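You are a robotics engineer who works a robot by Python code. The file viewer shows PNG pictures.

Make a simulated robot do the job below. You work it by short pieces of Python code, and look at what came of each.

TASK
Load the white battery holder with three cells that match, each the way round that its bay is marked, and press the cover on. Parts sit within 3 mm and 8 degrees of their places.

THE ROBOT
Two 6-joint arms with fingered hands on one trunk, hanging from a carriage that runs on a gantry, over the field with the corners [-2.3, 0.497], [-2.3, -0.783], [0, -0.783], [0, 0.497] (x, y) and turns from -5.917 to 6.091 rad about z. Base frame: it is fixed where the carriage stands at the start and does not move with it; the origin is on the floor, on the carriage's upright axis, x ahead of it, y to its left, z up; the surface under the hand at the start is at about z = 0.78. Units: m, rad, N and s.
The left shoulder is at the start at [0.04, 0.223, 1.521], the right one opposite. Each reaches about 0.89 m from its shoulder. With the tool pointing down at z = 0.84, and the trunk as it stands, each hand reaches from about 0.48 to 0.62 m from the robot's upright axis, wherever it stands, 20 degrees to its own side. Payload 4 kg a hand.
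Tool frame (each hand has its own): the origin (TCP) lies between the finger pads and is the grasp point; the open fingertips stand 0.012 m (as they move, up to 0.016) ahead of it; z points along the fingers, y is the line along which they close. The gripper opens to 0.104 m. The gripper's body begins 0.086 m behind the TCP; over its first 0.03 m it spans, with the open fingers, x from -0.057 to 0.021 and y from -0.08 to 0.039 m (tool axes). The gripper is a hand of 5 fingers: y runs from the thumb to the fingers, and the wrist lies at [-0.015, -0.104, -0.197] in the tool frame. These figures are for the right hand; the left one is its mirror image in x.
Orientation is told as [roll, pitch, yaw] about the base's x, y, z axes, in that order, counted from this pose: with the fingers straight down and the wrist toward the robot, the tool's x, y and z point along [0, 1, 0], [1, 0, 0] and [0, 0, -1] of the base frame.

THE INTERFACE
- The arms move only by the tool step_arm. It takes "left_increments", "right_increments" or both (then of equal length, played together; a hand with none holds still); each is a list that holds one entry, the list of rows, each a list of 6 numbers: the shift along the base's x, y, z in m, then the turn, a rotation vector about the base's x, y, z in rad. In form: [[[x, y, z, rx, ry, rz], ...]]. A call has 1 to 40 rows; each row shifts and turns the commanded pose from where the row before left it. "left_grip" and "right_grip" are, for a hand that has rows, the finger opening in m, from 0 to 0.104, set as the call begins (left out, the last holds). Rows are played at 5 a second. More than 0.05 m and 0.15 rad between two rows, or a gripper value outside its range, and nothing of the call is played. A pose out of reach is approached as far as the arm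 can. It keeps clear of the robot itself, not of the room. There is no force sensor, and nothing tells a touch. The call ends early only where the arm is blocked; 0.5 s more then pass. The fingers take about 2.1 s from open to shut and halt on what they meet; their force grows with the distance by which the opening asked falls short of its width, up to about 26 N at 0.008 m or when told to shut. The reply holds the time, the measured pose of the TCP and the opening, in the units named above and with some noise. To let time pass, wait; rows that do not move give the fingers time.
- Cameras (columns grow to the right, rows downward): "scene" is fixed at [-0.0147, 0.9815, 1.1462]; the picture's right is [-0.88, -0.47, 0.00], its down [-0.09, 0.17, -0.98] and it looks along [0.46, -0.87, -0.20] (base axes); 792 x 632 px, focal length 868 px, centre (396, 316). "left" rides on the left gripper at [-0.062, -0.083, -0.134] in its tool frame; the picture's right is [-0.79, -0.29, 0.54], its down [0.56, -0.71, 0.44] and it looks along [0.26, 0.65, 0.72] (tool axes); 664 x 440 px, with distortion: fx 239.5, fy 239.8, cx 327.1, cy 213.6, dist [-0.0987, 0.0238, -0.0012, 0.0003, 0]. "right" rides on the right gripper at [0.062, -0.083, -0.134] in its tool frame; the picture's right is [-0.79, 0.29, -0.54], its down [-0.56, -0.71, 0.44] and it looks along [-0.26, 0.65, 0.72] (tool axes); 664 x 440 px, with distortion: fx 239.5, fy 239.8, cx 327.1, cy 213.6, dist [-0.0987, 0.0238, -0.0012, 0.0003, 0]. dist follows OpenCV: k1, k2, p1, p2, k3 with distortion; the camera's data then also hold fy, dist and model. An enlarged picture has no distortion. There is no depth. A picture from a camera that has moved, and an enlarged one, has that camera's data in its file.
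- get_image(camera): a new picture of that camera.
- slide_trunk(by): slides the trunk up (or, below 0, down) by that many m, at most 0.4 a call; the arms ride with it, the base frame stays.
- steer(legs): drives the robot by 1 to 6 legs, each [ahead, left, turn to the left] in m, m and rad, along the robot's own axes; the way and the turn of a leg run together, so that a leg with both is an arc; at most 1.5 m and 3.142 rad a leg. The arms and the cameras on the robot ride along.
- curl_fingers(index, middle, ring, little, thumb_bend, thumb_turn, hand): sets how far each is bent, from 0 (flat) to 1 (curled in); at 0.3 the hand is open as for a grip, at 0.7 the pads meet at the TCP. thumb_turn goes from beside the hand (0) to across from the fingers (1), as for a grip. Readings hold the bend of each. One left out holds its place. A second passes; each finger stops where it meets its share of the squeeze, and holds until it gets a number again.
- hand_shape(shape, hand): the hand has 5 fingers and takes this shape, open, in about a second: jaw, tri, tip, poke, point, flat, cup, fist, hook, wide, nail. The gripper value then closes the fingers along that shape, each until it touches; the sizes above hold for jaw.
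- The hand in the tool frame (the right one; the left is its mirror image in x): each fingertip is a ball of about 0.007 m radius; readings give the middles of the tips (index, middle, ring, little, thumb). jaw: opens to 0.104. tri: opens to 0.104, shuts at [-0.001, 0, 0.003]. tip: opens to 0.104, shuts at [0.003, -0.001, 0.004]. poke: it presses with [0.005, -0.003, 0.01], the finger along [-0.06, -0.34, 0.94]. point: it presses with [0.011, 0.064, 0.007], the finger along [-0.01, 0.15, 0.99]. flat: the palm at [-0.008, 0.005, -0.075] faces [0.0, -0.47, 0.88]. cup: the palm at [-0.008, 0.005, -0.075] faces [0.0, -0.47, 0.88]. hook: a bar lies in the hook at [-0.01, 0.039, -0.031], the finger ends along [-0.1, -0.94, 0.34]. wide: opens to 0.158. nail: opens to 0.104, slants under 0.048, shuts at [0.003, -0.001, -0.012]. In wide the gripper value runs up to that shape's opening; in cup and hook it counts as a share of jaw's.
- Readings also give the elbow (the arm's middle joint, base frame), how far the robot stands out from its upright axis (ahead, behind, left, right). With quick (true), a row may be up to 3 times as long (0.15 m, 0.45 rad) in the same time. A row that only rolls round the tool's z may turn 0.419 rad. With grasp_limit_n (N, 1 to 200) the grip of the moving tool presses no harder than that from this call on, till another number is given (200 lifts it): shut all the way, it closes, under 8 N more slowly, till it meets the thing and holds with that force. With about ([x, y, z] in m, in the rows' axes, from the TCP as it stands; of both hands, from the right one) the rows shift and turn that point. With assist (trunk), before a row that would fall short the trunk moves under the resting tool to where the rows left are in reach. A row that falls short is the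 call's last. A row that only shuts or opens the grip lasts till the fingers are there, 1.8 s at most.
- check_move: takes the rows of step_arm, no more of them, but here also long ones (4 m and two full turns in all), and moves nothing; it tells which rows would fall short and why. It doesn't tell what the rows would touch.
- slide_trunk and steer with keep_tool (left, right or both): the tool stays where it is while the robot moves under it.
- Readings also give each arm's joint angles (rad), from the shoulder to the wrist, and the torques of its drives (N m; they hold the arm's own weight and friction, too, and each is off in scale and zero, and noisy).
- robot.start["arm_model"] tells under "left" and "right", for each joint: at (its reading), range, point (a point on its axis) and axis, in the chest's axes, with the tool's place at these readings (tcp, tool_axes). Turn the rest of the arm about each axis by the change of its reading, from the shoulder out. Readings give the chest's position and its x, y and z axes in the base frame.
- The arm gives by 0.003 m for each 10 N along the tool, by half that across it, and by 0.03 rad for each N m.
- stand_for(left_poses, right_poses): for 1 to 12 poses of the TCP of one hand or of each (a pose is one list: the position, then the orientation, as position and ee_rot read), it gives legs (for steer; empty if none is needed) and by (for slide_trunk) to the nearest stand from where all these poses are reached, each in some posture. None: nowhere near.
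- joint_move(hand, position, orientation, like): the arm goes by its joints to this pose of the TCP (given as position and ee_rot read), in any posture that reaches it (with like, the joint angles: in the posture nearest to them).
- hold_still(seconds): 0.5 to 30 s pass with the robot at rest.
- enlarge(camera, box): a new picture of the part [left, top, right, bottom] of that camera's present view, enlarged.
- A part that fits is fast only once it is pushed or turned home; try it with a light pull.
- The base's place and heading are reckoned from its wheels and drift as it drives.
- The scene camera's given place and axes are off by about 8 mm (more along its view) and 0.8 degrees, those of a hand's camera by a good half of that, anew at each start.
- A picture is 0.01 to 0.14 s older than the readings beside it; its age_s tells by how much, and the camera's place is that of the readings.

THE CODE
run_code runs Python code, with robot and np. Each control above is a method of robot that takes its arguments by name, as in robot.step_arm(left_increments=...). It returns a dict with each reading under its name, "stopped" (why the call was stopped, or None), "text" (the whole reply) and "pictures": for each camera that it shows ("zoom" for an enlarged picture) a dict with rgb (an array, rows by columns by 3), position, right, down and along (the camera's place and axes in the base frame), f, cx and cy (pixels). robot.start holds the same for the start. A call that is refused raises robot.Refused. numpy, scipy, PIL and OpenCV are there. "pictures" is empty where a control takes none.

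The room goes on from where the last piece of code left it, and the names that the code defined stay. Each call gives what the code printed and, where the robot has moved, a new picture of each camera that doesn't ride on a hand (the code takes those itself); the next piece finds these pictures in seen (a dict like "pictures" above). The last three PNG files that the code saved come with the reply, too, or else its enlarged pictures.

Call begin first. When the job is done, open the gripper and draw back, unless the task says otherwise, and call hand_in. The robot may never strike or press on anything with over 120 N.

Request:
begin()

```text
The code runs in /workdir/runs/start0.
clock: 0.0
left_position: [0.4102, 0.5609, 1.0412]
left_ee_rot: [0.0, 0.0, 0.002]
left_finger_gap: 0.1033
left_shape: jaw
left_bend: [0.3, 0.3, 0.3, 0.3, 0.3, 0.98]
left_fingertips: [[-0.0109, 0.0588, 0.0034], [0.01, 0.0593, 0.0039], [0.0309, 0.0592, 0.0001], [0.0543, 0.0551, -0.0187], [-0.0006, -0.0589, 0.002]]
left_joint angles: [-0.346, 1.012, 0.0, 1.667, 0.899, -0.635, 0.138]
left_joint torques: [6.08, 15.5, 0.1, 2.93, -0.72, 0.62, -0.05]
left_elbow: [0.0092, 0.5166, 1.3406]
right_position: [0.5837, -0.1962, 1.0555]
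right_ee_rot: [0.001, 0.0, 0.0]
right_finger_gap: 0.1037
right_shape: jaw
right_bend: [0.3, 0.3, 0.3, 0.3, 0.3, 0.98]
right_fingertips: [[0.0108, 0.0582, 0.0029], [-0.0099, 0.0587, 0.004], [-0.031, 0.0593, -0.0003], [-0.0547, 0.0543, -0.018], [-0.0001, -0.059, 0.0023]]
right_joint angles: [0.312, -0.188, 0.0, 1.492, -0.195, -1.159, 0.016]
right_joint torques: [13.88, -1.96, -0.07, 7.21, -0.96, 0.74, 0.14]
right_elbow: [0.1739, -0.1545, 1.2068]
trunk travel left (down, up): [-0.694, 0.106]
robot x, y, heading: [-0.0004, 0.0013, 0.004]
stands out: [0.661, 0.094, 0.624, 0.288]
chest position: [-0.0002, 0.0008, 1.5205]
chest axes: [[1.0, 0.0, 0.0], [0.0, 1.0, 0.0], [0.0, 0.0, 1.0]]
at 0 s; pictures: scene
```

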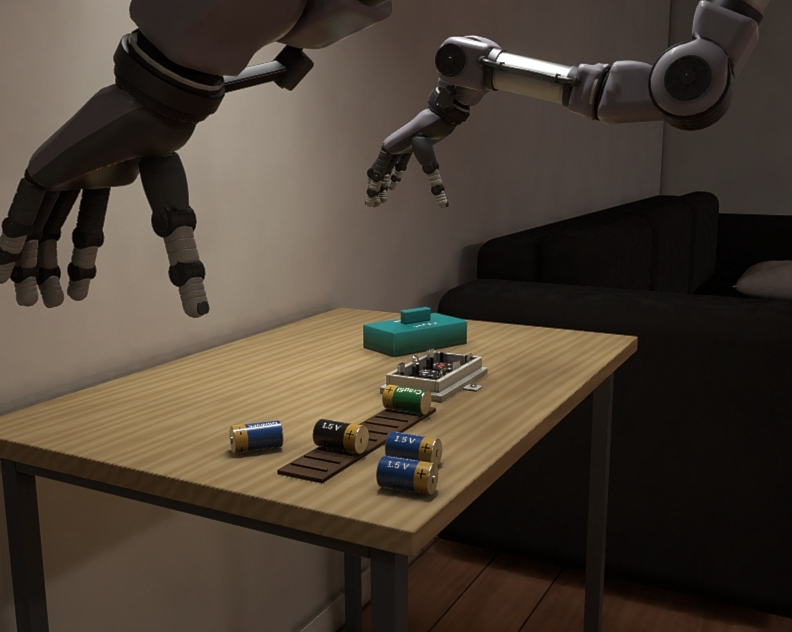

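```python
from PIL import Image
import cv2
print(robot.start.keys())
print(robot.start['arm_model'])
def save(p,name):
    Image.fromarray(p['rgb']).save(name)
r=robot.enlarge(camera='scene',box=[210,290,510,520]); save(r['pictures']['zoom'],'a.png')
print({k:v for k,v in r['pictures']['zoom'].items() if k!='rgb'}, r['pictures']['zoom']['rgb'].shape)
r=robot.get_image(camera='left'); save(r['pictures']['left'],'b.png')
print({k:v for k,v in r['pictures']['left'].items() if k!='rgb'})
r=robot.get_image(camera='right'); save(r['pictures']['right'],'c.png')
print({k:v for k,v in r['pictures']['right'].items() if k!='rgb'})
print(r['text'])
```

```text
dict_keys(['stopped', 'text', 'clock', 'left_position', 'left_ee_rot', 'left_finger_gap', 'left_shape', 'left_bend', 'left_fingertips', 'left_joint angles', 'left_joint torques', 'left_elbow', 'right_position', 'right_ee_rot', 'right_finger_gap', 'right_shape', 'right_bend', 'right_fingertips', 'right_joint angles', 'right_joint torques', 'right_elbow', 'trunk travel left (down, up)', 'robot x, y, heading', 'stands out', 'chest position', 'chest axes', 'pictures', 'arm_model'])
{'left': {'at': [-0.34627, 1.01229, 0.0, 1.66766, 0.89832, -0.63495, 0.13875], 'range': [[-1.15192, 2.96706], [-0.40143, 2.56563], [0.0, 0.0], [0.03491, 2.51327], [-2.86234, 2.86234], [-2.00713, 2.00713], [-3.00197, 3.00197]], 'point': [[0.04, 0.1524, 0.0], [0.04, 0.223, 0.0], [0.0214, 0.3105, -0.0514], [0.0066, 0.5148, -0.1818], [0.0982, 0.5323, -0.2264], [0.3054, 0.577, -0.282], [0.3385, 0.577, -0.326]], 'axis': [[0.0, -1.0, 0.0], [0.9407, 0.0, -0.3393], [0.0, 0.0, 0.0], [-0.2878, -0.53, -0.7977], [-0.9536, 0.082, 0.2896], [-0.1104, -0.9904, -0.0831], [-0.6018, 0.0, 0.7987]], 'slides': [False, False, False, False, False, False, False], 'tcp': [0.4098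, 0.562, -0.4793], 'tool_axes': [[0.0, 1.0, -0.0001], [1.0, 0.0, 0.0], [0.0, -0.0001, -1.0]]}, 'right': {'at': [0.31154, -0.18884, 0.0, 1.49243, -0.19513, -1.15942, 0.01623], 'range': [[-1.15192, 2.96706], [-0.40143, 2.56563], [0.0, 0.0], [0.03491, 2.51327], [-2.86234, 2.86234], [-2.00713, 2.00713], [-3.00197, 3.00197]], 'point': [[0.04, -0.1523, 0.0], [0.04, -0.223, 0.0], [0.0711, -0.2036, -0.0965], [0.1724, -0.1584, -0.3124], [0.2754, -0.1513, -0.3184], [0.4804, -0.2107, -0.269], [0.5135, -0.2108, -0.3129]], 'axis': [[0.0, -1.0, 0.0], [-0.9519, 0.0, -0.3065], [0.0, 0.0, 0.0], [0.0576, -0.9822, -0.1787], [0.9725, 0.0147, 0.2324], [0.0127, -0.9999, 0.01], [0.602, -0.0003, -0.7985]], 'slides': [False, False, False, False, False, False, False], 'tcp': [0.5849, -0.1958, -0.4662], 'tool_axes': [[0.0002, 1.0, -0.0003], [1.0, -0.0002, 0.0002], [0.0002, -0.0003, -1.0]]}}
{'position': array([-0.0147,  0.9815,  1.1462]), 'right': array([-0.8831, -0.4691,  0.    ]), 'down': array([-0.092 ,  0.1732, -0.9806]), 'along': array([ 0.46  , -0.866 , -0.1961]), 'f': 2292.1, 'cx': 491.0, 'cy': 81.0, 'age_s': 0.032} (632, 792, 3)
{'position': array([0.3276, 0.5005, 1.1741]), 'right': array([-0.2888, -0.7883, -0.5434]), 'down': array([-0.7054,  0.5589, -0.4359]), 'along': array([ 0.6473,  0.2574, -0.7175]), 'f': 239.5, 'cx': 327.1, 'cy': 213.6, 'fy': 239.8, 'dist': array([-0.0987,  0.0238, -0.0012,  0.0003,  0.    ]), 'model': 'radial', 'age_s': 0.05}
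{'position': array([ 0.4997, -0.1334,  1.189 ]), 'right': array([ 0.2897, -0.7892,  0.5414]), 'down': array([-0.706 , -0.5582, -0.4359]), 'along': array([ 0.6462, -0.256 , -0.7189]), 'f': 239.5, 'cx': 327.1, 'cy': 213.6, 'fy': 239.8, 'dist': array([-0.0987,  0.0238, -0.0012,  0.0003,  0.    ]), 'model': 'radial', 'age_s': 0.049}
taken
at 0 s; pictures: a.png, b.png, c.png
```

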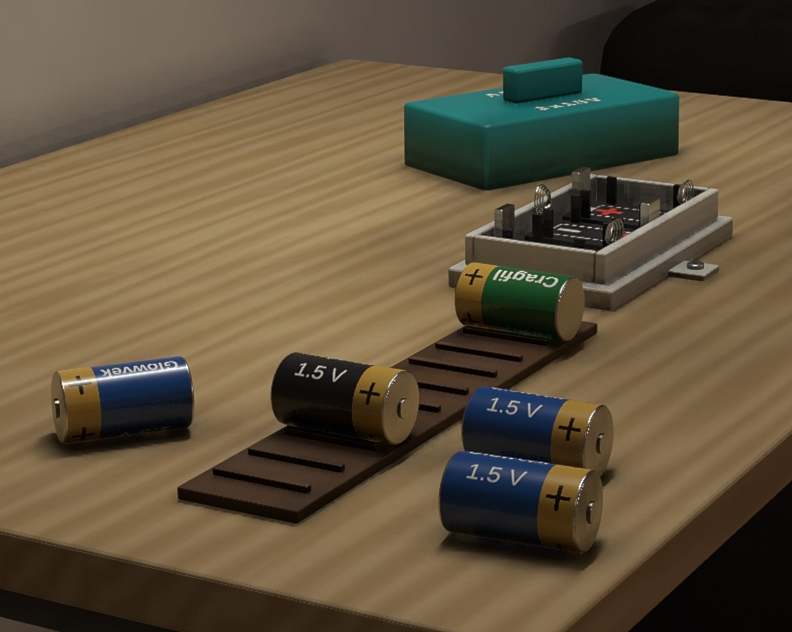

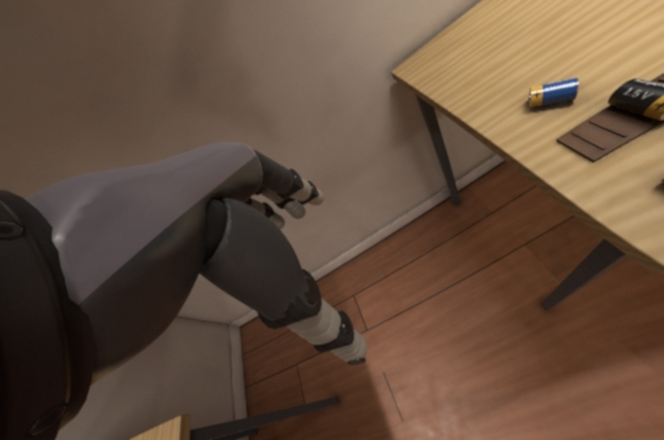

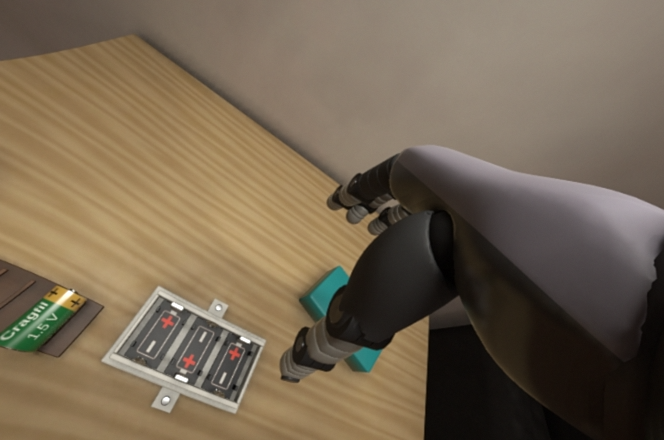

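```python
r=robot.enlarge(camera='right',box=[90,280,290,420]); save(r['pictures']['zoom'],'a.png'); Z1=r['pictures']['zoom']
print({k:v for k,v in r['pictures']['zoom'].items() if k!='rgb'}, r['pictures']['zoom']['rgb'].shape)
r=robot.enlarge(camera='scene',box=[360,300,500,410]); save(r['pictures']['zoom'],'b.png'); Z2=r['pictures']['zoom']
print({k:v for k,v in r['pictures']['zoom'].items() if k!='rgb'}, r['pictures']['zoom']['rgb'].shape)
r=robot.enlarge(camera='scene',box=[300,380,460,505]); save(r['pictures']['zoom'],'c.png'); Z3=r['pictures']['zoom']
print({k:v for k,v in r['pictures']['zoom'].items() if k!='rgb'}, r['pictures']['zoom']['rgb'].shape)
```

```text
{'position': array([ 0.4997, -0.1334,  1.189 ]), 'right': array([ 0.2897, -0.7892,  0.5414]), 'down': array([-0.706 , -0.5582, -0.4359]), 'along': array([ 0.6462, -0.256 , -0.7189]), 'f': 643.4, 'cx': 738.4, 'cy': -180.4, 'age_s': 0.049} (441, 664, 3)
{'position': array([-0.0147,  0.9815,  1.1462]), 'right': array([-0.8831, -0.4691,  0.    ]), 'down': array([-0.092 ,  0.1732, -0.9806]), 'along': array([ 0.46  , -0.866 , -0.1961]), 'f': 4911.5, 'cx': 203.7, 'cy': 95.4, 'age_s': 0.032} (632, 792, 3)
{'position': array([-0.0147,  0.9815,  1.1462]), 'right': array([-0.8831, -0.4691,  0.    ]), 'down': array([-0.092 ,  0.1732, -0.9806]), 'along': array([ 0.46  , -0.866 , -0.1961]), 'f': 4297.6, 'cx': 475.2, 'cy': -310.2, 'age_s': 0.032} (632, 792, 3)
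at 0 s; pictures: a.png, b.png, c.png
```

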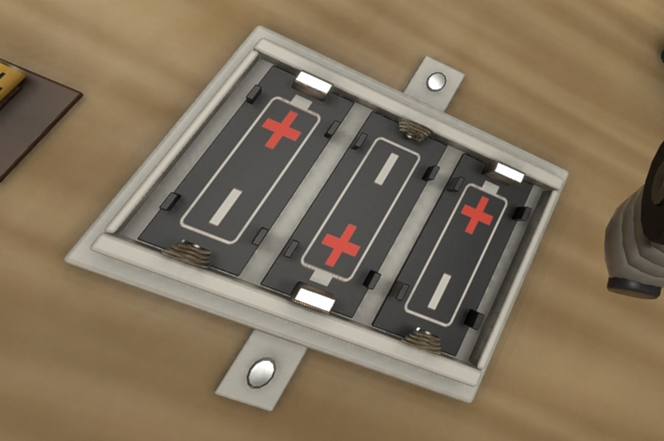

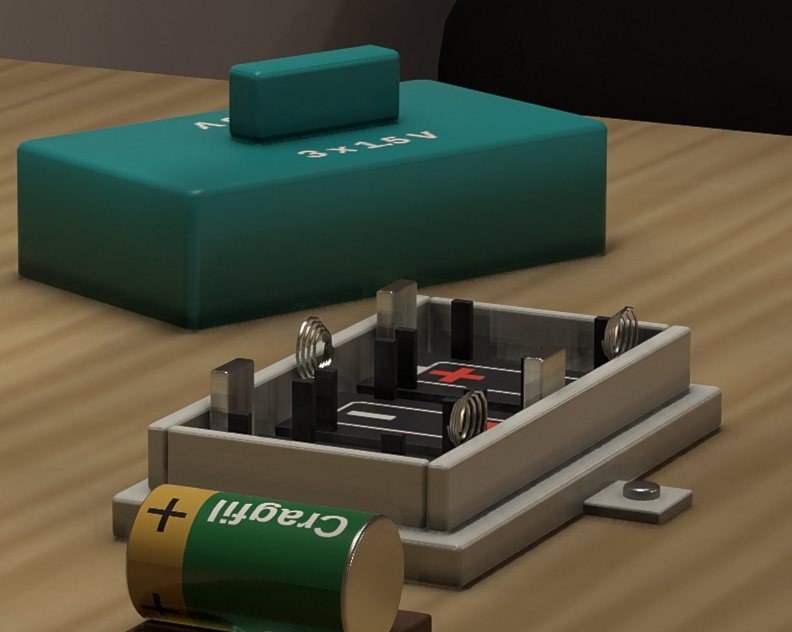

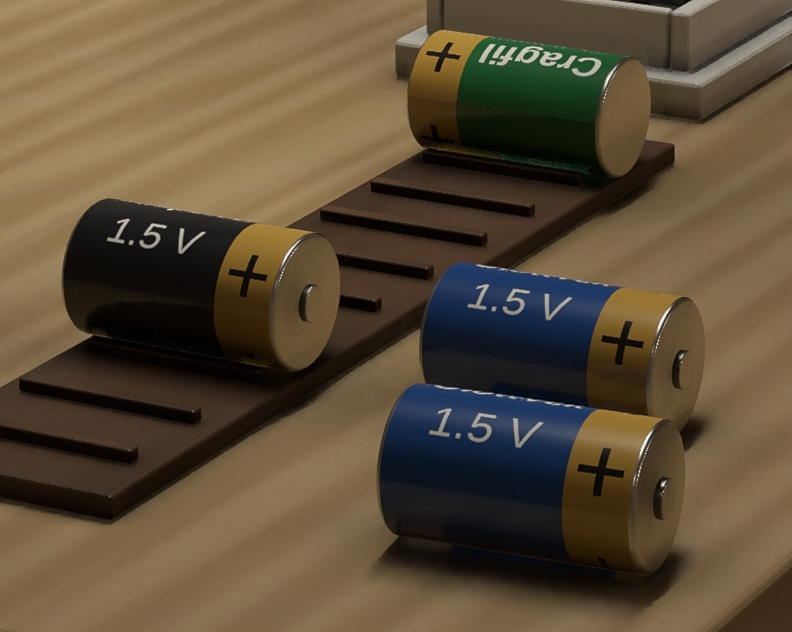

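```python
from scipy.spatial.transform import Rotation as Rot
np.set_printoptions(precision=4,suppress=True,linewidth=160)
def ray(p,u,v):
    if 'dist' in p and p['dist'] is not None:
        K=np.array([[p['f'],0,p['cx']],[0,p.get('fy',p['f']),p['cy']],[0,0,1]])
        xy=cv2.undistortPointsIter(np.array([[[u,v]]],float),K,np.array(p['dist'],float),None,None,(cv2.TERM_CRITERIA_COUNT|cv2.TERM_CRITERIA_EPS,100,1e-9))[0,0]
    else:
        xy=np.array([(u-p['cx'])/p['f'],(v-p['cy'])/p['f']])
    d=xy[0]*np.array(p['right'])+xy[1]*np.array(p['down'])+np.array(p['along'])
    return np.array(p['position'],float),d/np.linalg.norm(d)
def onz(p,u,v,z):
    o,d=ray(p,u,v); return o+d*(z-o[2])/d[2]
def tri(obs):
    A=np.zeros((3,3));b=np.zeros(3);R=[]
    for p,u,v in obs:
        o,d=ray(p,u,v);M=np.eye(3)-np.outer(d,d);A+=M;b+=M@o;R.append((o,M))
    x=np.linalg.solve(A,b)
    return x,[round(float(np.linalg.norm(M@(x-o))),4) for o,M in R]
def proj(p,X):
    X=np.atleast_2d(np.array(X,float))-np.array(p['position'])
    x=X@np.array(p['right']);y=X@np.array(p['down']);z=X@np.array(p['along'])
    x=x/z;y=y/z
    if 'dist' in p and p['dist'] is not None:
        k1,k2,p1,p2,k3=p['dist'];r2=x*x+y*y;s=1+k1*r2+k2*r2*r2+k3*r2**3
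        x,y=x*s+2*p1*x*y+p2*(r2+2*x*x),y*s+p1*(r2+2*y*y)+2*p2*x*y
    return np.stack([p['cx']+p['f']*x,p['cy']+p.get('fy',p['f'])*y],1)
S0=robot.start['pictures']['scene']
# holder corners
print('right cam')
for n,uv in dict(a=(66,262),b=(259,26),c=(568,171),d=(471,402),screwN=(261,373),screwF=(436,81)).items():
    print(n,onz(Z1,*uv,0.788))
print('scene')
for n,uv in dict(a=(461,560),b=(115,495),d=(721,390),screwN=(641,487)).items():
    print(n,onz(Z2,*uv,0.788))
print(tri([(Z1,261,373),(Z2,641,487)]))
print(tri([(Z1,66,262),(Z2,461,560)]))
print(tri([(Z1,471,402),(Z2,721,390)]))
for n,uv in dict(b1=(256,437),b2=(414,447),b3=(407,476),blk=(341,437),grn=(407,400)).items():
    print(n,onz(S0,*uv,0.795))
for n,uv in dict(a=(191,328),b=(18,277),c=(606,254)).items():
    print(n,onz(Z2,*uv,0.78))
for n,uv in dict(a=(413,535),b=(637,338),c=(338,308),d=(0,441)).items():
    print(n,onz(S0,*uv,0.78))
```

```text
right cam
a [ 0.4638 -0.0866  0.788 ]
b [ 0.5645 -0.0848  0.788 ]
c [ 0.5667 -0.2616  0.788 ]
d [ 0.4658 -0.2632  0.788 ]
screwN [ 0.4525 -0.1738  0.788 ]
screwF [ 0.5775 -0.1724  0.788 ]
scene
a [ 0.4876 -0.1025  0.788 ]
b [ 0.5935 -0.1136  0.788 ]
d [ 0.4932 -0.2902  0.788 ]
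screwN [ 0.4738 -0.186   0.788 ]
(array([ 0.4597, -0.1701,  0.7948]), [0.007, 0.007])
(array([ 0.4711, -0.0843,  0.7953]), [0.0073, 0.0073])
(array([ 0.4727, -0.2562,  0.7997]), [0.0066, 0.0066])
b1 [0.6075 0.1728 0.795 ]
b2 [0.422  0.1143 0.795 ]
b3 [0.3878 0.1986 0.795 ]
blk [0.5163 0.1244 0.795 ]
grn [ 0.5163 -0.0507  0.795 ]
a [ 0.6767 -0.3118  0.78  ]
b [ 0.7575 -0.3453  0.78  ]
c [ 0.6038 -0.4636  0.78  ]
a [0.3317 0.2949 0.78  ]
b [ 0.3376 -0.6624  0.78  ]
c [ 1.003  -0.6556  0.78  ]
d [0.9077 0.3006 0.78  ]
at 0 s; pictures: none, as the robot has not moved
```

```python
from scipy.optimize import least_squares
R0=np.array([[0,1,0],[1,0,0],[0,0,-1.]])
def RR(rpy): return Rot.from_euler('xyz',rpy).as_matrix()@R0
def RPY(R): return Rot.from_matrix(R@R0.T).as_euler('xyz')
AM=robot.start['arm_model']
def fk(h,q,full=False):
    m=AM[h];R=np.eye(3);t=np.zeros(3);pts=[]
    for i in range(7):
        a=np.array(m['axis'][i]);p=np.array(m['point'][i])
        pts.append(R@p+t)
        if np.linalg.norm(a)<.5: continue
        Ri=Rot.from_rotvec(a/np.linalg.norm(a)*(q[i]-m['at'][i])).as_matrix()
        t=R@(p-Ri@p)+t;R=R@Ri
    out=(R@np.array(m['tcp'])+t,R@np.array(m['tool_axes']).T)
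    return out+(np.array(pts),) if full else out
idx=[0,1,3,4,5,6]
def ik(h,p,R,q0=None,chest=(0,0,1.5205),head=0):
    m=AM[h];rg=np.array(m['range'])[idx]
    Rc=Rot.from_euler('z',head).as_matrix()
    p=Rc.T@(np.array(p)-np.array(chest));R=Rc.T@R
    q0=np.array(m['at'] if q0 is None else q0,float)
    def f(x):
        q=np.zeros(7);q[idx]=x;pp,RR_=fk(h,q)
        return np.r_[pp-p,0.2*Rot.from_matrix(RR_@R.T).as_rotvec()]
    s=least_squares(f,np.clip(q0[idx],rg[:,0]+1e-3,rg[:,1]-1e-3),bounds=(rg[:,0],rg[:,1]))
    q=np.zeros(7);q[idx]=s.x
    return q,np.linalg.norm(s.fun),np.min(np.r_[s.x-rg[:,0],rg[:,1]-s.x])
for cz in (1.52,1.40,1.3):
  for nm,pos in (('holder',[0.515,-0.174,0.81]),('b3',[0.38,0.2,0.80])):
    print(cz,nm)
    for rng in (range(0,181,30),range(0,-181,-30)):
        q=None
        for yaw in rng:
            q,e,mg=ik('right',pos,RR([0,0,np.radians(yaw)]),q,chest=(0,0 if nm=='holder' else 0.37,cz))
            print('  ',yaw,q.round(2),round(e,4),round(mg,2))
```

```text
1.52 holder
   0 [ 0.29 -0.15  0.    0.62 -0.5  -0.29  0.43] 0.0 0.25
   30 [ 0.35 -0.06  0.    0.73  0.48 -0.55 -0.86] 0.0 0.34
   60 [ 0.62  0.01  0.    0.32  0.85 -0.76 -1.63] 0.0079 0.28
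   90 [ 0.66 -0.    0.    0.31  0.73 -0.99 -1.98] 0.0354 0.27
   120 [ 0.7  -0.05  0.    0.28  0.53 -1.15 -2.31] 0.0594 0.24
   150 [ 0.72 -0.11  0.    0.23  0.26 -1.25 -2.65] 0.076 0.2
   180 [ 0.73 -0.17  0.    0.17 -0.04 -1.27 -2.99] 0.0822 0.01
   0 [ 0.29 -0.15  0.    0.62 -0.5  -0.29  0.43] 0.0 0.25
   -30 [ 0.35 -0.17  0.    0.4  -1.28 -0.5   1.63] 0.0 0.23
   -60 [ 0.56 -0.22  0.    0.03 -1.31 -0.77  2.2 ] 0.0114 0.0
   -90 [ 0.61 -0.25  0.    0.03 -1.02 -0.97  2.44] 0.0378 0.0
   -120 [ 0.67 -0.25  0.    0.05 -0.71 -1.11  2.69] 0.0611 0.02
   -150 [ 0.71 -0.23  0.    0.11 -0.38 -1.22  2.97] 0.0769 0.03
   -180 [ 0.74 -0.12  0.    0.17  0.07 -1.27  3.  ] 0.0963 0.0
1.52 b3
   0 [-0.14 -0.2   0.    1.12 -0.41 -0.35  0.25] 0.0 0.2
   30 [-0.1  -0.09  0.    1.26  0.4  -0.63 -0.82] 0.0 0.31
   60 [ 0.03 -0.01  0.    1.16  0.68 -0.96 -1.39] 0.0 0.39
   90 [ 0.22  0.01  0.    0.92  0.7  -1.23 -1.85] 0.0 0.41
   120 [ 0.53 -0.04  0.    0.37  0.55 -1.29 -2.33] 0.0 0.34
   150 [ 0.6  -0.11  0.    0.23  0.26 -1.34 -2.66] 0.0152 0.2
   180 [ 0.61 -0.19  0.    0.17 -0.06 -1.35 -2.96] 0.0218 0.05
   0 [-0.14 -0.2   0.    1.12 -0.41 -0.35  0.25] 0.0 0.2
   -30 [-0.11 -0.23  0.    0.95 -1.21 -0.51  1.43] 0.0 0.17
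   -60 [ 0.01 -0.29  0.    0.78 -1.26 -0.87  1.92] 0.0 0.11
   -90 [ 0.22 -0.31  0.    0.51 -1.09 -1.16  2.34] 0.0 0.09
   -120 [ 0.54 -0.3   0.    0.05 -0.77 -1.22  2.81] 0.0052 0.01
   -150 [ 0.55 -0.25  0.    0.19 -0.4  -1.35  3.  ] 0.0193 0.0
   -180 [ 0.68 -0.12  0.    0.03  0.1  -1.28  3.  ] 0.0583 0.0
1.4 holder
   0 [ 0.1  -0.22  0.    1.35 -0.26 -0.81  0.07] 0.0 0.18
   30 [ 0.16 -0.1   0.    1.39  0.26 -0.99 -0.62] 0.0 0.3
   60 [ 0.29 -0.01  0.    1.25  0.58 -1.24 -1.15] 0.0 0.39
   90 [ 0.5   0.01  0.    0.94  0.66 -1.48 -1.65] 0.0 0.41
   120 [ 0.85 -0.03  0.    0.29  0.54 -1.48 -2.21] 0.0042 0.25
   150 [ 0.88 -0.11  0.    0.24  0.29 -1.58 -2.58] 0.0229 0.2
   180 [ 0.88 -0.19  0.    0.18 -0.01 -1.6  -2.97] 0.0298 0.04
   0 [ 0.1  -0.22  0.    1.35 -0.26 -0.81  0.07] 0.0 0.18
   -30 [ 0.13 -0.3   0.    1.19 -0.79 -0.86  0.87] 0.0 0.1
   -60 [ 0.25 -0.33  0.    0.97 -1.02 -1.12  1.51] 0.0 0.07
   -90 [ 0.47 -0.33  0.    0.65 -0.95 -1.41  2.04] 0.0 0.07
   -120 [ 0.83 -0.3   0.    0.06 -0.64 -1.45  2.62] 0.005 0.03
   -150 [ 0.86 -0.25  0.    0.12 -0.33 -1.55  2.95] 0.0234 0.05
   -180 [ 0.93 -0.13  0.    0.09  0.07 -1.56  3.  ] 0.0641 0.0
1.4 b3
   0 [-0.28 -0.31  0.    1.7  -0.26 -0.77 -0.06] 0.0 0.1
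   30 [-0.23 -0.15  0.    1.77  0.24 -1.   -0.67] 0.0 0.26
   60 [-0.11 -0.02  0.    1.71  0.55 -1.29 -1.13] 0.0 0.38
   90 [ 0.04  0.    0.    1.55  0.65 -1.59 -1.56] 0.0 0.41
   120 [ 0.2  -0.05  0.    1.35  0.53 -1.85 -2.01] 0.0 0.16
   150 [ 0.32 -0.14  0.    1.13  0.23 -1.99 -2.5 ] 0.0 0.02
   180 [ 0.36 -0.24  0.    0.98 -0.14 -1.99 -2.99] 0.0 0.01
   0 [-0.28 -0.31  0.    1.7  -0.26 -0.77 -0.06] 0.0 0.1
   -30 [-0.27 -0.4   0.    1.54 -0.86 -0.76  0.79] 0.0 0.0
   -60 [-0.16 -0.4   0.    1.38 -1.08 -1.03  1.41] 0.0141 0.0
   -90 [ 0.02 -0.4   0.    1.19 -1.05 -1.41  1.88] 0.0155 0.0
   -120 [ 0.17 -0.4   0.    1.05 -0.88 -1.7   2.34] 0.0 0.0
   -150 [ 0.3  -0.33  0.    0.95 -0.53 -1.9   2.81] 0.0 0.07
   -180 [ 0.27 -0.25  0.    1.14 -0.23 -2.01  3.  ] 0.0502 0.0
1.3 holder
   0 [ 0.1  -0.29  0.    1.68 -0.27 -1.13 -0.03] 0.0 0.12
   30 [ 0.16 -0.13  0.    1.7   0.19 -1.3  -0.54] 0.0 0.27
   60 [ 0.27 -0.01  0.    1.59  0.54 -1.52 -0.98] 0.0 0.39
   90 [ 0.44  0.01  0.    1.37  0.67 -1.76 -1.43] 0.0 0.25
   120 [ 0.62 -0.03  0.    1.06  0.58 -1.96 -1.92] 0.0 0.05
   150 [ 0.81 -0.11  0.    0.66  0.31 -2.01 -2.46] 0.0024 0.0
   180 [ 0.88 -0.2   0.    0.46 -0.01 -1.99 -2.95] 0.0 0.02
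   0 [ 0.1  -0.29  0.    1.68 -0.27 -1.13 -0.03] 0.0 0.12
   -30 [ 0.12 -0.39  0.    1.53 -0.74 -1.11  0.61] 0.0 0.01
   -60 [ 0.24 -0.4   0.    1.32 -0.97 -1.33  1.22] 0.0073 0.0
   -90 [ 0.39 -0.4   0.    1.07 -1.   -1.63  1.76] 0.0003 0.0
   -120 [ 0.59 -0.35  0.    0.81 -0.77 -1.88  2.29] 0.0 0.05
   -150 [ 0.78 -0.28  0.    0.56 -0.39 -1.99  2.84] 0.0 0.02
   -180 [ 0.83 -0.18  0.    0.55 -0.07 -2.01  3.  ] 0.0602 0.0
1.3 b3
   0 [-0.28 -0.4   0.    2.04 -0.25 -1.09 -0.21] 0.0058 0.0
   30 [-0.23 -0.21  0.    2.08  0.16 -1.31 -0.63] 0.0 0.19
   60 [-0.12 -0.04  0.    2.03  0.52 -1.56 -0.97] 0.0 0.37
   90 [ 0.03  0.01  0.    1.89  0.69 -1.85 -1.35] 0.0 0.16
   120 [ 0.12 -0.01  0.    1.74  0.68 -2.01 -1.8 ] 0.0265 0.0
   150 [ 0.16 -0.28  0.    1.54 -0.02 -2.01 -2.5 ] 0.0695 0.0
   180 [ 0.21 -0.4   0.    1.35 -0.47 -2.01 -3.  ] 0.0671 0.0
   0 [-0.28 -0.4   0.    2.04 -0.25 -1.09 -0.21] 0.0058 0.0
   -30 [-0.24 -0.4   0.    1.93 -0.53 -1.09  0.4 ] 0.0361 0.0
   -60 [-0.11 -0.4   0.    1.75 -0.8  -1.32  1.  ] 0.0538 0.0
   -90 [ 0.07 -0.4   0.    1.51 -0.94 -1.69  1.56] 0.0504 0.0
   -120 [ 0.2  -0.4   0.    1.34 -0.88 -1.98  2.09] 0.0291 0.0
   -150 [ 0.19 -0.4   0.    1.34 -0.73 -2.01  2.6 ] 0.0357 0.0
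   -180 [ 0.14 -0.4   0.    1.48 -0.54 -2.01  3.  ] 0.0681 0.0
at 0 s; pictures: none, as the robot has not moved
```

```python
r=robot.slide_trunk(by=-0.12,keep_tool='both'); print(r['text'])
L=[]
for i in range(5):
    r=robot.hold_still(seconds=0.5); L.append(np.r_[r['right_position'],r['right_ee_rot'],r['robot x, y, heading']])
L=np.array(L);print(L.mean(0),L.std(0))
g=robot.get_image(camera='right');print(g.keys())
```

```text
clock: 1.5
left_position: [0.4102, 0.5612, 1.0409]
left_ee_rot: [0.0, 0.0, 0.002]
left_finger_gap: 0.1033
left_shape: jaw
left_bend: [0.3, 0.3, 0.3, 0.3, 0.3, 0.98]
left_fingertips: [[-0.0109, 0.0588, 0.0034], [0.01, 0.0593, 0.0039], [0.0309, 0.0592, 0.0001], [0.0543, 0.0551, -0.0187], [-0.0006, -0.0589, 0.002]]
left_joint angles: [-0.543, 1.279, 0.0, 1.777, 0.881, -0.482, 0.436]
left_joint torques: [6.73, 14.83, 0.14, 1.51, -0.71, 0.49, -0.01]
left_elbow: [0.0145, 0.5529, 1.3721]
left hand out of reach, approached as far as the arm can: row 1
right_position: [0.5837, -0.1958, 1.0557]
right_ee_rot: [0.001, 0.0, 0.0]
right_finger_gap: 0.1037
right_shape: jaw
right_bend: [0.3, 0.3, 0.3, 0.3, 0.3, 0.98]
right_fingertips: [[0.0108, 0.0582, 0.0029], [-0.0099, 0.0587, 0.004], [-0.031, 0.0593, -0.0003], [-0.0547, 0.0543, -0.018], [-0.0001, -0.059, 0.0023]]
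right_joint angles: [0.344, -0.208, 0.0, 1.6, -0.206, -1.299, -0.007]
right_joint torques: [13.63, -1.56, -0.11, 6.95, -0.88, 0.8, 0.15]
right_elbow: [0.1843, -0.1502, 1.1666]
trunk travel left (down, up): [-0.645, 0.155]
robot x, y, heading: [-0.0004, 0.0013, 0.004]
stands out: [0.661, 0.094, 0.625, 0.289]
chest position: [-0.0003, 0.0, 1.4746]
chest axes: [[1.0, 0.0, 0.0], [0.0, 1.0, 0.0], [0.0, 0.0, 1.0]]
[ 0.5836 -0.196   1.0553  0.001   0.      0.     -0.0004  0.0013  0.004 ] [0. 0. 0. 0. 0. 0. 0. 0. 0.]
dict_keys(['stopped', 'text', 'taken', 'pictures'])
at 4 s; pictures: scene
```

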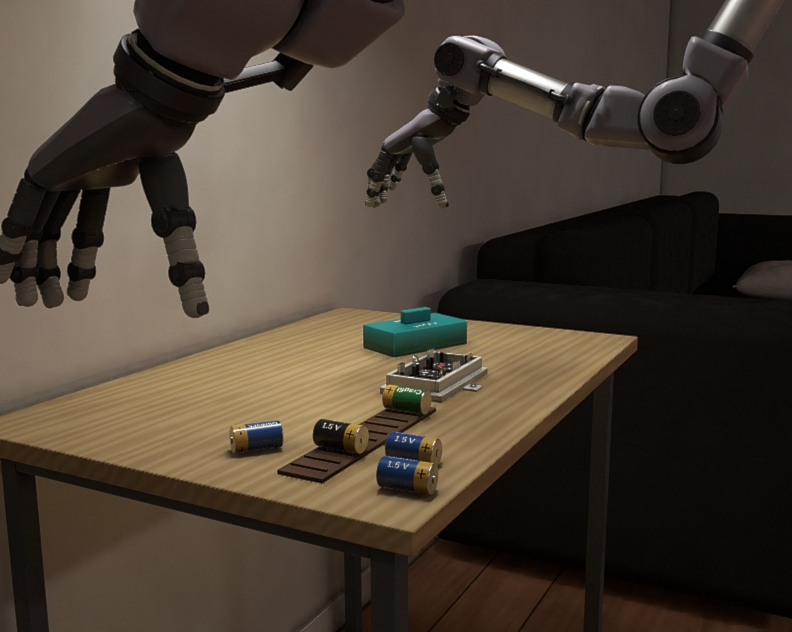

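```python
ST={}
def upd(r):
    ST.update({k:v for k,v in r.items() if k not in('pictures',)}); 
    if r.get('stopped'): print('STOPPED:',r['stopped'])
    for l in r['text'].split('\n'):
        if 'reach' in l or 'block' in l or 'short' in l or 'bump' in l: print('!!',l)
    return r
def pose(h): return np.array(ST[h+'_position']),RR(ST[h+'_ee_rot'])
def rows_to(p0,R0_,p1,R1,step=0.03,astep=0.12,n=None):
    dp=np.array(p1)-p0; rv=Rot.from_matrix(R1@R0_.T).as_rotvec()
    if n is None: n=int(max(1,np.ceil(np.linalg.norm(dp)/step),np.ceil(np.linalg.norm(rv)/astep)))
    return [list(map(float,np.r_[dp/n,rv/n]))]*n
def play(h,rows,grip=None,**kw):
    for i in range(0,len(rows),40):
        a={h+'_increments':[rows[i:i+40]]}
        if grip is not None: a[h+'_grip']=float(grip)
        r=upd(robot.step_arm(**a,**kw))
        if r.get('stopped'): break
    return r
def move(h,p=None,rpy=None,R=None,step=0.03,astep=0.12,grip=None,fix=1,n=None,**kw):
    p0,Rc=pose(h)
    p=p0 if p is None else np.array(p,float)
    R=(Rc if rpy is None else RR(rpy)) if R is None else R
    r=play(h,rows_to(p0,Rc,p,R,step,astep,n),grip,**kw)
    for k in range(fix):
        p0,Rc=pose(h)
        e=np.linalg.norm(p-p0);ea=np.linalg.norm(Rot.from_matrix(R@Rc.T).as_rotvec())
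        if r.get('stopped') or e>0.01: print('off by',p-p0,ea);break
        if e<0.0007 and ea<0.005: break
        r=play(h,rows_to(p0,Rc,p,R,n=1))
    return r
def show(h='right'):
    print(h,np.array(ST[h+'_position']),np.degrees(ST[h+'_ee_rot']).round(1),'gap',ST[h+'_finger_gap'],'q',ST[h+'_joint angles'],'chest',ST['chest position'],'base',ST['robot x, y, heading'])
def pic(cam,name=None):
    p=robot.get_image(camera=cam)['pictures'][cam]
    if cam!='scene': p['tcp']=pose(cam)
    p['cam']=cam
    if name: save(p,name)
    return p
def zoom(cam,box,name=None):
    p=robot.enlarge(camera=cam,box=[int(round(b)) for b in box])['pictures']['zoom']
    if cam!='scene': p['tcp']=pose(cam)
    p['cam']=cam
    if name: save(p,name)
    return p
def zoomat(cam,X,w=170,name=None):
    p=pic(cam); u,v=proj(p,X)[0]
    W,H=(792,632) if cam=='scene' else (664,440)
    h=w*H/W
    l=np.clip(u-w/2,0,W-w);t=np.clip(v-h/2,0,H-h)
    return zoom(cam,[l,t,l+w,t+h],name)
upd(robot.slide_trunk(by=-0.07)); show('right'); show('left')
HC=np.array([0.515,-0.174,0.795])
move('right',[0.53,-0.25,0.95],[0,0,0]); show()
P=pic('right','a.png'); V={}
V['h0']=zoomat('right',HC,260,'b.png')
```

```text
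right [ 0.5843 -0.1953  0.9851] [0.1 0.  0. ] gap 0.1037 q [0.347, -0.206, 0.0, 1.602, -0.204, -1.302, -0.007] chest [-0.0013, 0.0, 1.4028] base [-0.0004, 0.0013, 0.004]
left [0.4093 0.5625 0.9721] [0.  0.  0.1] gap 0.1033 q [-0.55, 1.29, 0.0, 1.78, 0.88, -0.476, 0.449] chest [-0.0013, 0.0, 1.4028] base [-0.0004, 0.0013, 0.004]
right [ 0.5296 -0.2501  0.9494] [0.1 0.  0. ] gap 0.1037 q [0.164, -0.065, 0.0, 1.759, -0.059, -1.278, -0.012] chest [-0.0013, 0.0002, 1.4028] base [-0.0004, 0.0013, 0.004]
at 7 s; pictures: scene, a.png, b.png
```

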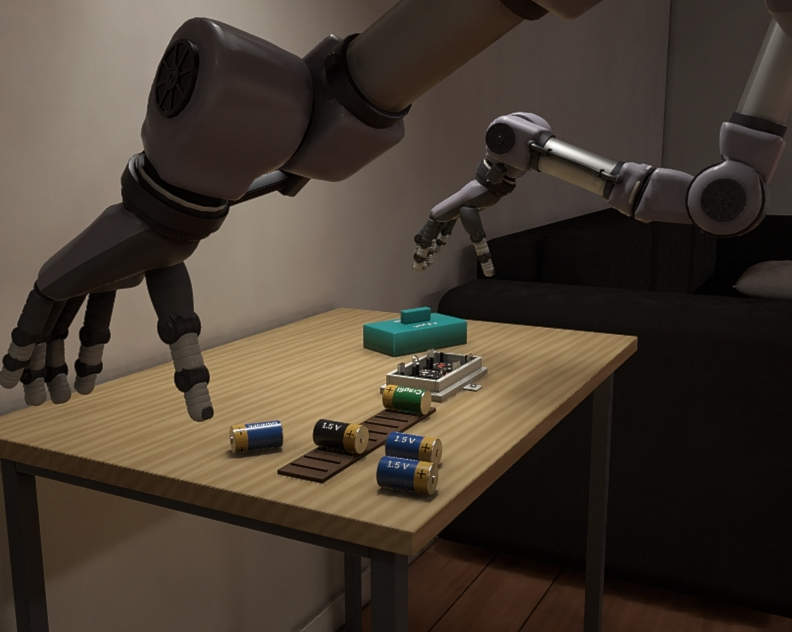

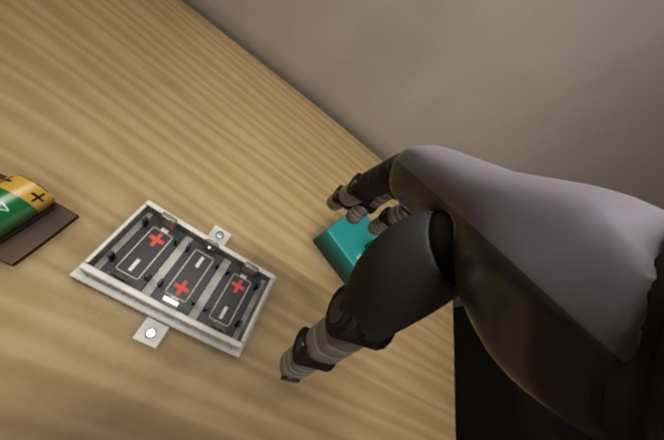

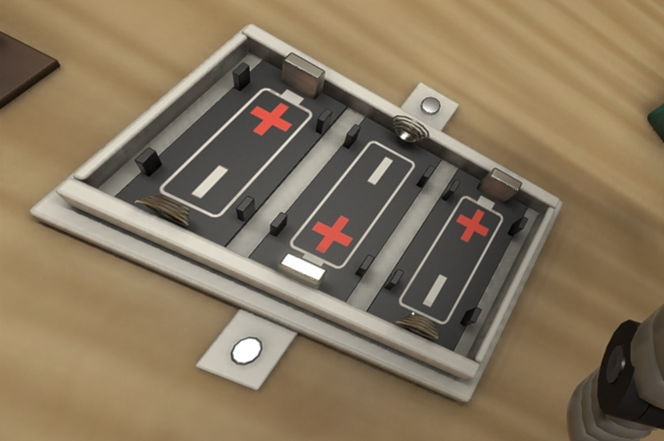

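```python
def crosses(p):
    im=p['rgb'].astype(float)
    red=(im[...,0]>140)&(im[...,0]>1.9*im[...,1])&(im[...,0]>1.9*im[...,2])
    n,lab,st,cen=cv2.connectedComponentsWithStats(red.astype(np.uint8))
    return [(cen[i],st[i,4]) for i in range(1,n) if st[i,4]>60]
views=[(0,[0.08,0.05,0.12]),(30,[0.07,0.0,0.12]),(60,[0.09,0.02,0.2]),(90,[0.07,0.0,0.12]),(90,[0.06,0.06,0.15]),(90,[0.10,0.0,0.2])]
for i,(yaw,t) in enumerate(views):
    R=RR([0,0,np.radians(yaw)]); p=HC-R@np.array(t)
    q,e,mg=ik('right',p,R,ST['right_joint angles'],chest=ST['chest position'])
    print(yaw,p,q.round(2),round(e,4),round(mg,2))
    if e>1e-3: continue
    move('right',p,R=R); show()
    V[f'h{i+1}']=zoomat('right',HC,300,f'v{i}.png')
    print(crosses(V[f'h{i+1}']))
```

```text
0 [ 0.465 -0.254  0.915] [-0.04 -0.06  0.    1.88 -0.05 -1.2  -0.02] 0.0 0.34
right [ 0.4654 -0.2535  0.9153] [0.1 0.  0. ] gap 0.1037 q [-0.037, -0.059, 0.0, 1.883, -0.049, -1.199, -0.019] chest [-0.0014, 0.0001, 1.4028] base [-0.0004, 0.0013, 0.004]
[(array([286.8639, 138.3953]), np.int32(382)), (array([340.4909, 230.0335]), np.int32(328)), (array([447.4399, 238.5464]), np.int32(291))]
30 [ 0.55   -0.2346  0.915 ] [ 0.26  0.05  0.    1.58  0.37 -1.28 -0.53] 0.0 0.45
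right [ 0.5496 -0.2343  0.915 ] [ 0.2  0.5 30.1] gap 0.1037 q [0.258, 0.045, 0.0, 1.587, 0.365, -1.29, -0.524] chest [-0.0014, 0.0001, 1.4028] base [-0.0004, 0.0013, 0.004]
[(array([342.3985, 115.3383]), np.int32(399)), (array([330.8858, 225.7611]), np.int32(473)), (array([440.4256, 281.2821]), np.int32(390))]
60 [ 0.5829 -0.2363  0.995 ] [ 0.53  0.14  0.    1.46  0.69 -1.63 -0.93] 0.0 0.38
right [ 0.5831 -0.2361  0.9957] [-0.1 -0.2 59.9] gap 0.1037 q [0.527, 0.143, 0.0, 1.466, 0.691, -1.63, -0.923] chest [-0.0014, 0.0001, 1.4028] base [-0.0004, 0.0013, 0.004]
[(array([391.4746, 147.0339]), np.int32(236)), (array([332.1201, 217.9929]), np.int32(283)), (array([381.5627, 300.955 ]), np.int32(311))]
90 [ 0.585 -0.174  0.915] [ 0.72  0.01  0.    0.9   0.65 -1.62 -1.54] 0.0 0.39
right [ 0.5857 -0.1763  0.9146] [-0.4  0.1 89.8] gap 0.1037 q [0.707, 0.012, 0.0, 0.927, 0.654, -1.618, -1.539] chest [-0.0012, 0.0001, 1.4028] base [-0.0004, 0.0013, 0.004]
[(array([442.5   , 163.7962]), np.int32(314)), (array([334.8896, 212.2658]), np.int32(489)), (array([326.2203, 347.3975]), np.int32(649))]
90 [ 0.575 -0.234  0.945] [ 0.68  0.13  0.    1.05  0.75 -1.74 -1.52] 0.0 0.26
right [ 0.5752 -0.2324  0.9453] [ 0.2 -0.1 89.8] gap 0.1037 q [0.681, 0.124, 0.0, 1.061, 0.756, -1.745, -1.51] chest [-0.0013, 0.0002, 1.4028] base [-0.0004, 0.0013, 0.004]
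[(array([420.7885, 178.3798]), np.int32(208)), (array([341.441, 211.625]), np.int32(288)), (array([341.3531, 310.7797]), np.int32(354))]
90 [ 0.615 -0.174  0.995] [ 0.83  0.01  0.    0.95  0.66 -1.74 -1.45] 0.0 0.26
right [ 0.616  -0.1728  0.9953] [ 0.4  0.1 90.2] gap 0.1037 q [0.84, 0.01, 0.0, 0.941, 0.665, -1.747, -1.449] chest [-0.0012, 0.0001, 1.4028] base [-0.0004, 0.0013, 0.004]
[(array([434.6811, 171.1378]), np.int32(254)), (array([335.2151, 213.7207]), np.int32(358)), (array([320.5875, 323.3357]), np.int32(417))]
at 17 s; pictures: scene, v3.png, v4.png, v5.png
```

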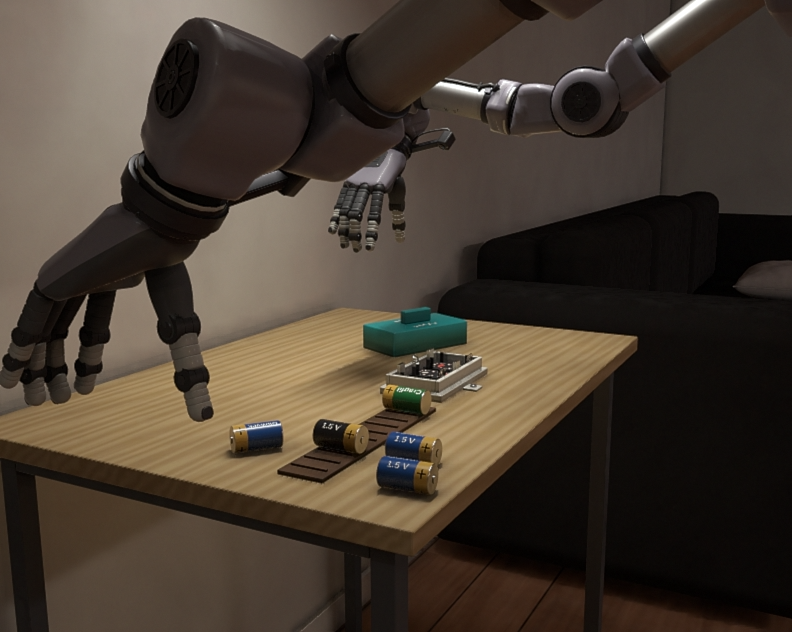

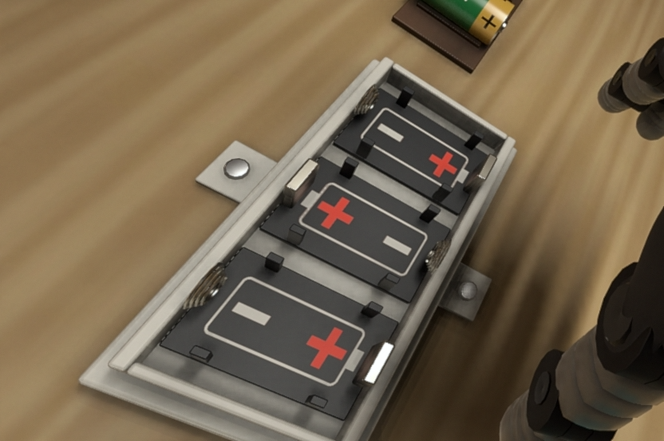

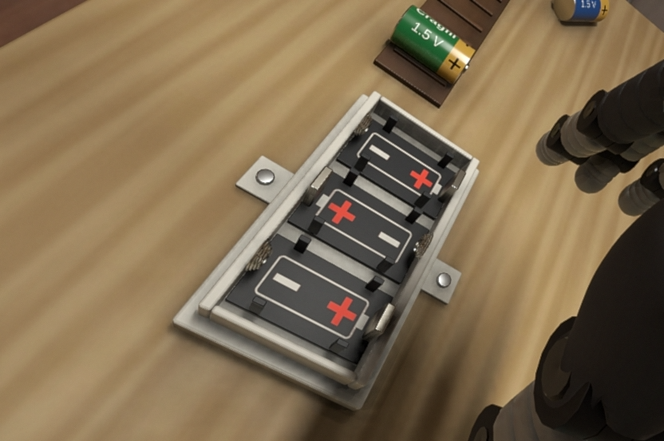

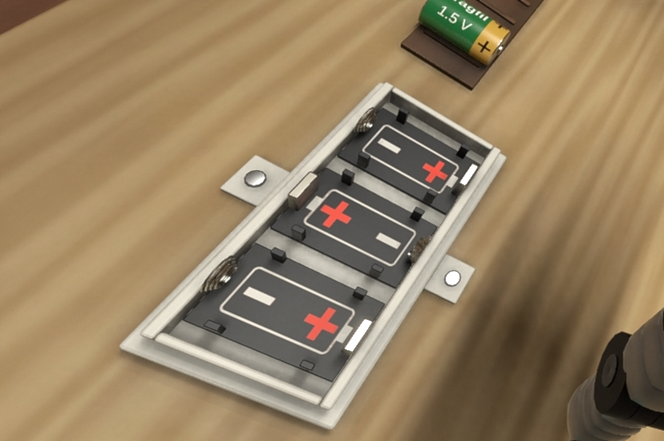

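```python
views=[([0,0,45],[0.07,0.0,0.13]),([0,-25,20],[0.05,0.07,0.13]),([20,0,0],[0.09,0.02,0.14]),([0,0,-30],[0.08,0.0,0.14]),([0,0,-60],[0.08,0.0,0.14]),([0,0,-20],[0.12,0.08,0.16])]
for i,(rpy,t) in enumerate(views):
    R=RR(np.radians(rpy)); p=HC-R@np.array(t)
    q,e,mg=ik('right',p,R,ST['right_joint angles'],chest=ST['chest position'])
    print(rpy,p,q.round(2),round(e,4),round(mg,2))
    if e>1e-3 or mg<0.03 or p[2]<0.9: continue
    move('right',p,R=R,fix=0); upd(robot.hold_still(seconds=0.5)); show()
    V[f'h{i+7}']=zoomat('right',HC,300,f'v{i}.png')
    print(crosses(V[f'h{i+7}']))
```

```text
[0, 0, 45] [ 0.5645 -0.2235  0.925 ] [ 0.36  0.07  0.    1.49  0.52 -1.38 -0.77] 0.0 0.47
right [ 0.5652 -0.2242  0.9254] [-0.4 -0.3 44.8] gap 0.1037 q [0.353, 0.072, 0.0, 1.503, 0.52, -1.379, -0.768] chest [-0.0013, 0.0001, 1.4028] base [-0.0004, 0.0013, 0.004]
[(array([372.0283, 119.2238]), np.int32(353)), (array([329.9565, 220.8609]), np.int32(460)), (array([419.2264, 301.7571]), np.int32(424))]
[0, -25, 20] [ 0.4209 -0.2615  0.8832] [-0.37  0.22  0.    1.94  0.68 -0.54 -0.54] 0.0 0.58
[20, 0, 0] [ 0.495  -0.3065  0.8958] [ 0.02  0.32  0.    1.7   0.61 -1.05  0.1 ] 0.0 0.72
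[0, 0, -30] [ 0.475  -0.2433  0.935 ] [ 0.03 -0.26  0.    1.79 -0.56 -1.23  0.48] 0.0 0.14
!! right hand out of reach, approached as far as the arm can: row 10 (row 10: the arm would meet the robot's body; short by 0.008 m and 0.122 rad)
right [ 0.4906 -0.2383  0.9325] [  0.1   0.1 -15.4] gap 0.1037 q [0.049, -0.199, 0.0, 1.799, -0.347, -1.213, 0.229] chest [-0.0013, 0.0001, 1.4028] base [-0.0004, 0.0013, 0.004]
[(array([257.8161, 147.1459]), np.int32(473)), (array([453.0311, 200.9204]), np.int32(289)), (array([344.01 , 230.107]), np.int32(402))]
[0, 0, -60] [ 0.4457 -0.214   0.935 ] [ 0.04 -0.4   0.    1.67 -0.93 -1.37  1.03] 0.0096 0.0
[0, 0, -20] [ 0.3988 -0.2594  0.955 ] [-0.19 -0.22  0.    2.11 -0.37 -1.28  0.22] 0.0 0.18
!! right hand out of reach, approached as far as the arm can: row 1 (row 1: the arm would meet the robot's body; short by 0.02 m and 0.017 rad)
right [ 0.4869 -0.2377  0.9343] [  0.1   0.1 -15.4] gap 0.1037 q [0.038, -0.199, 0.0, 1.815, -0.346, -1.218, 0.223] chest [-0.0013, 0.0001, 1.4028] base [-0.0004, 0.0013, 0.004]
[(array([254.6459, 147.1824]), np.int32(466)), (array([447.9064, 201.4232]), np.int32(267)), (array([339.8077, 229.4974]), np.int32(390))]
at 24 s; pictures: scene, v0.png, v3.png, v5.png
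```

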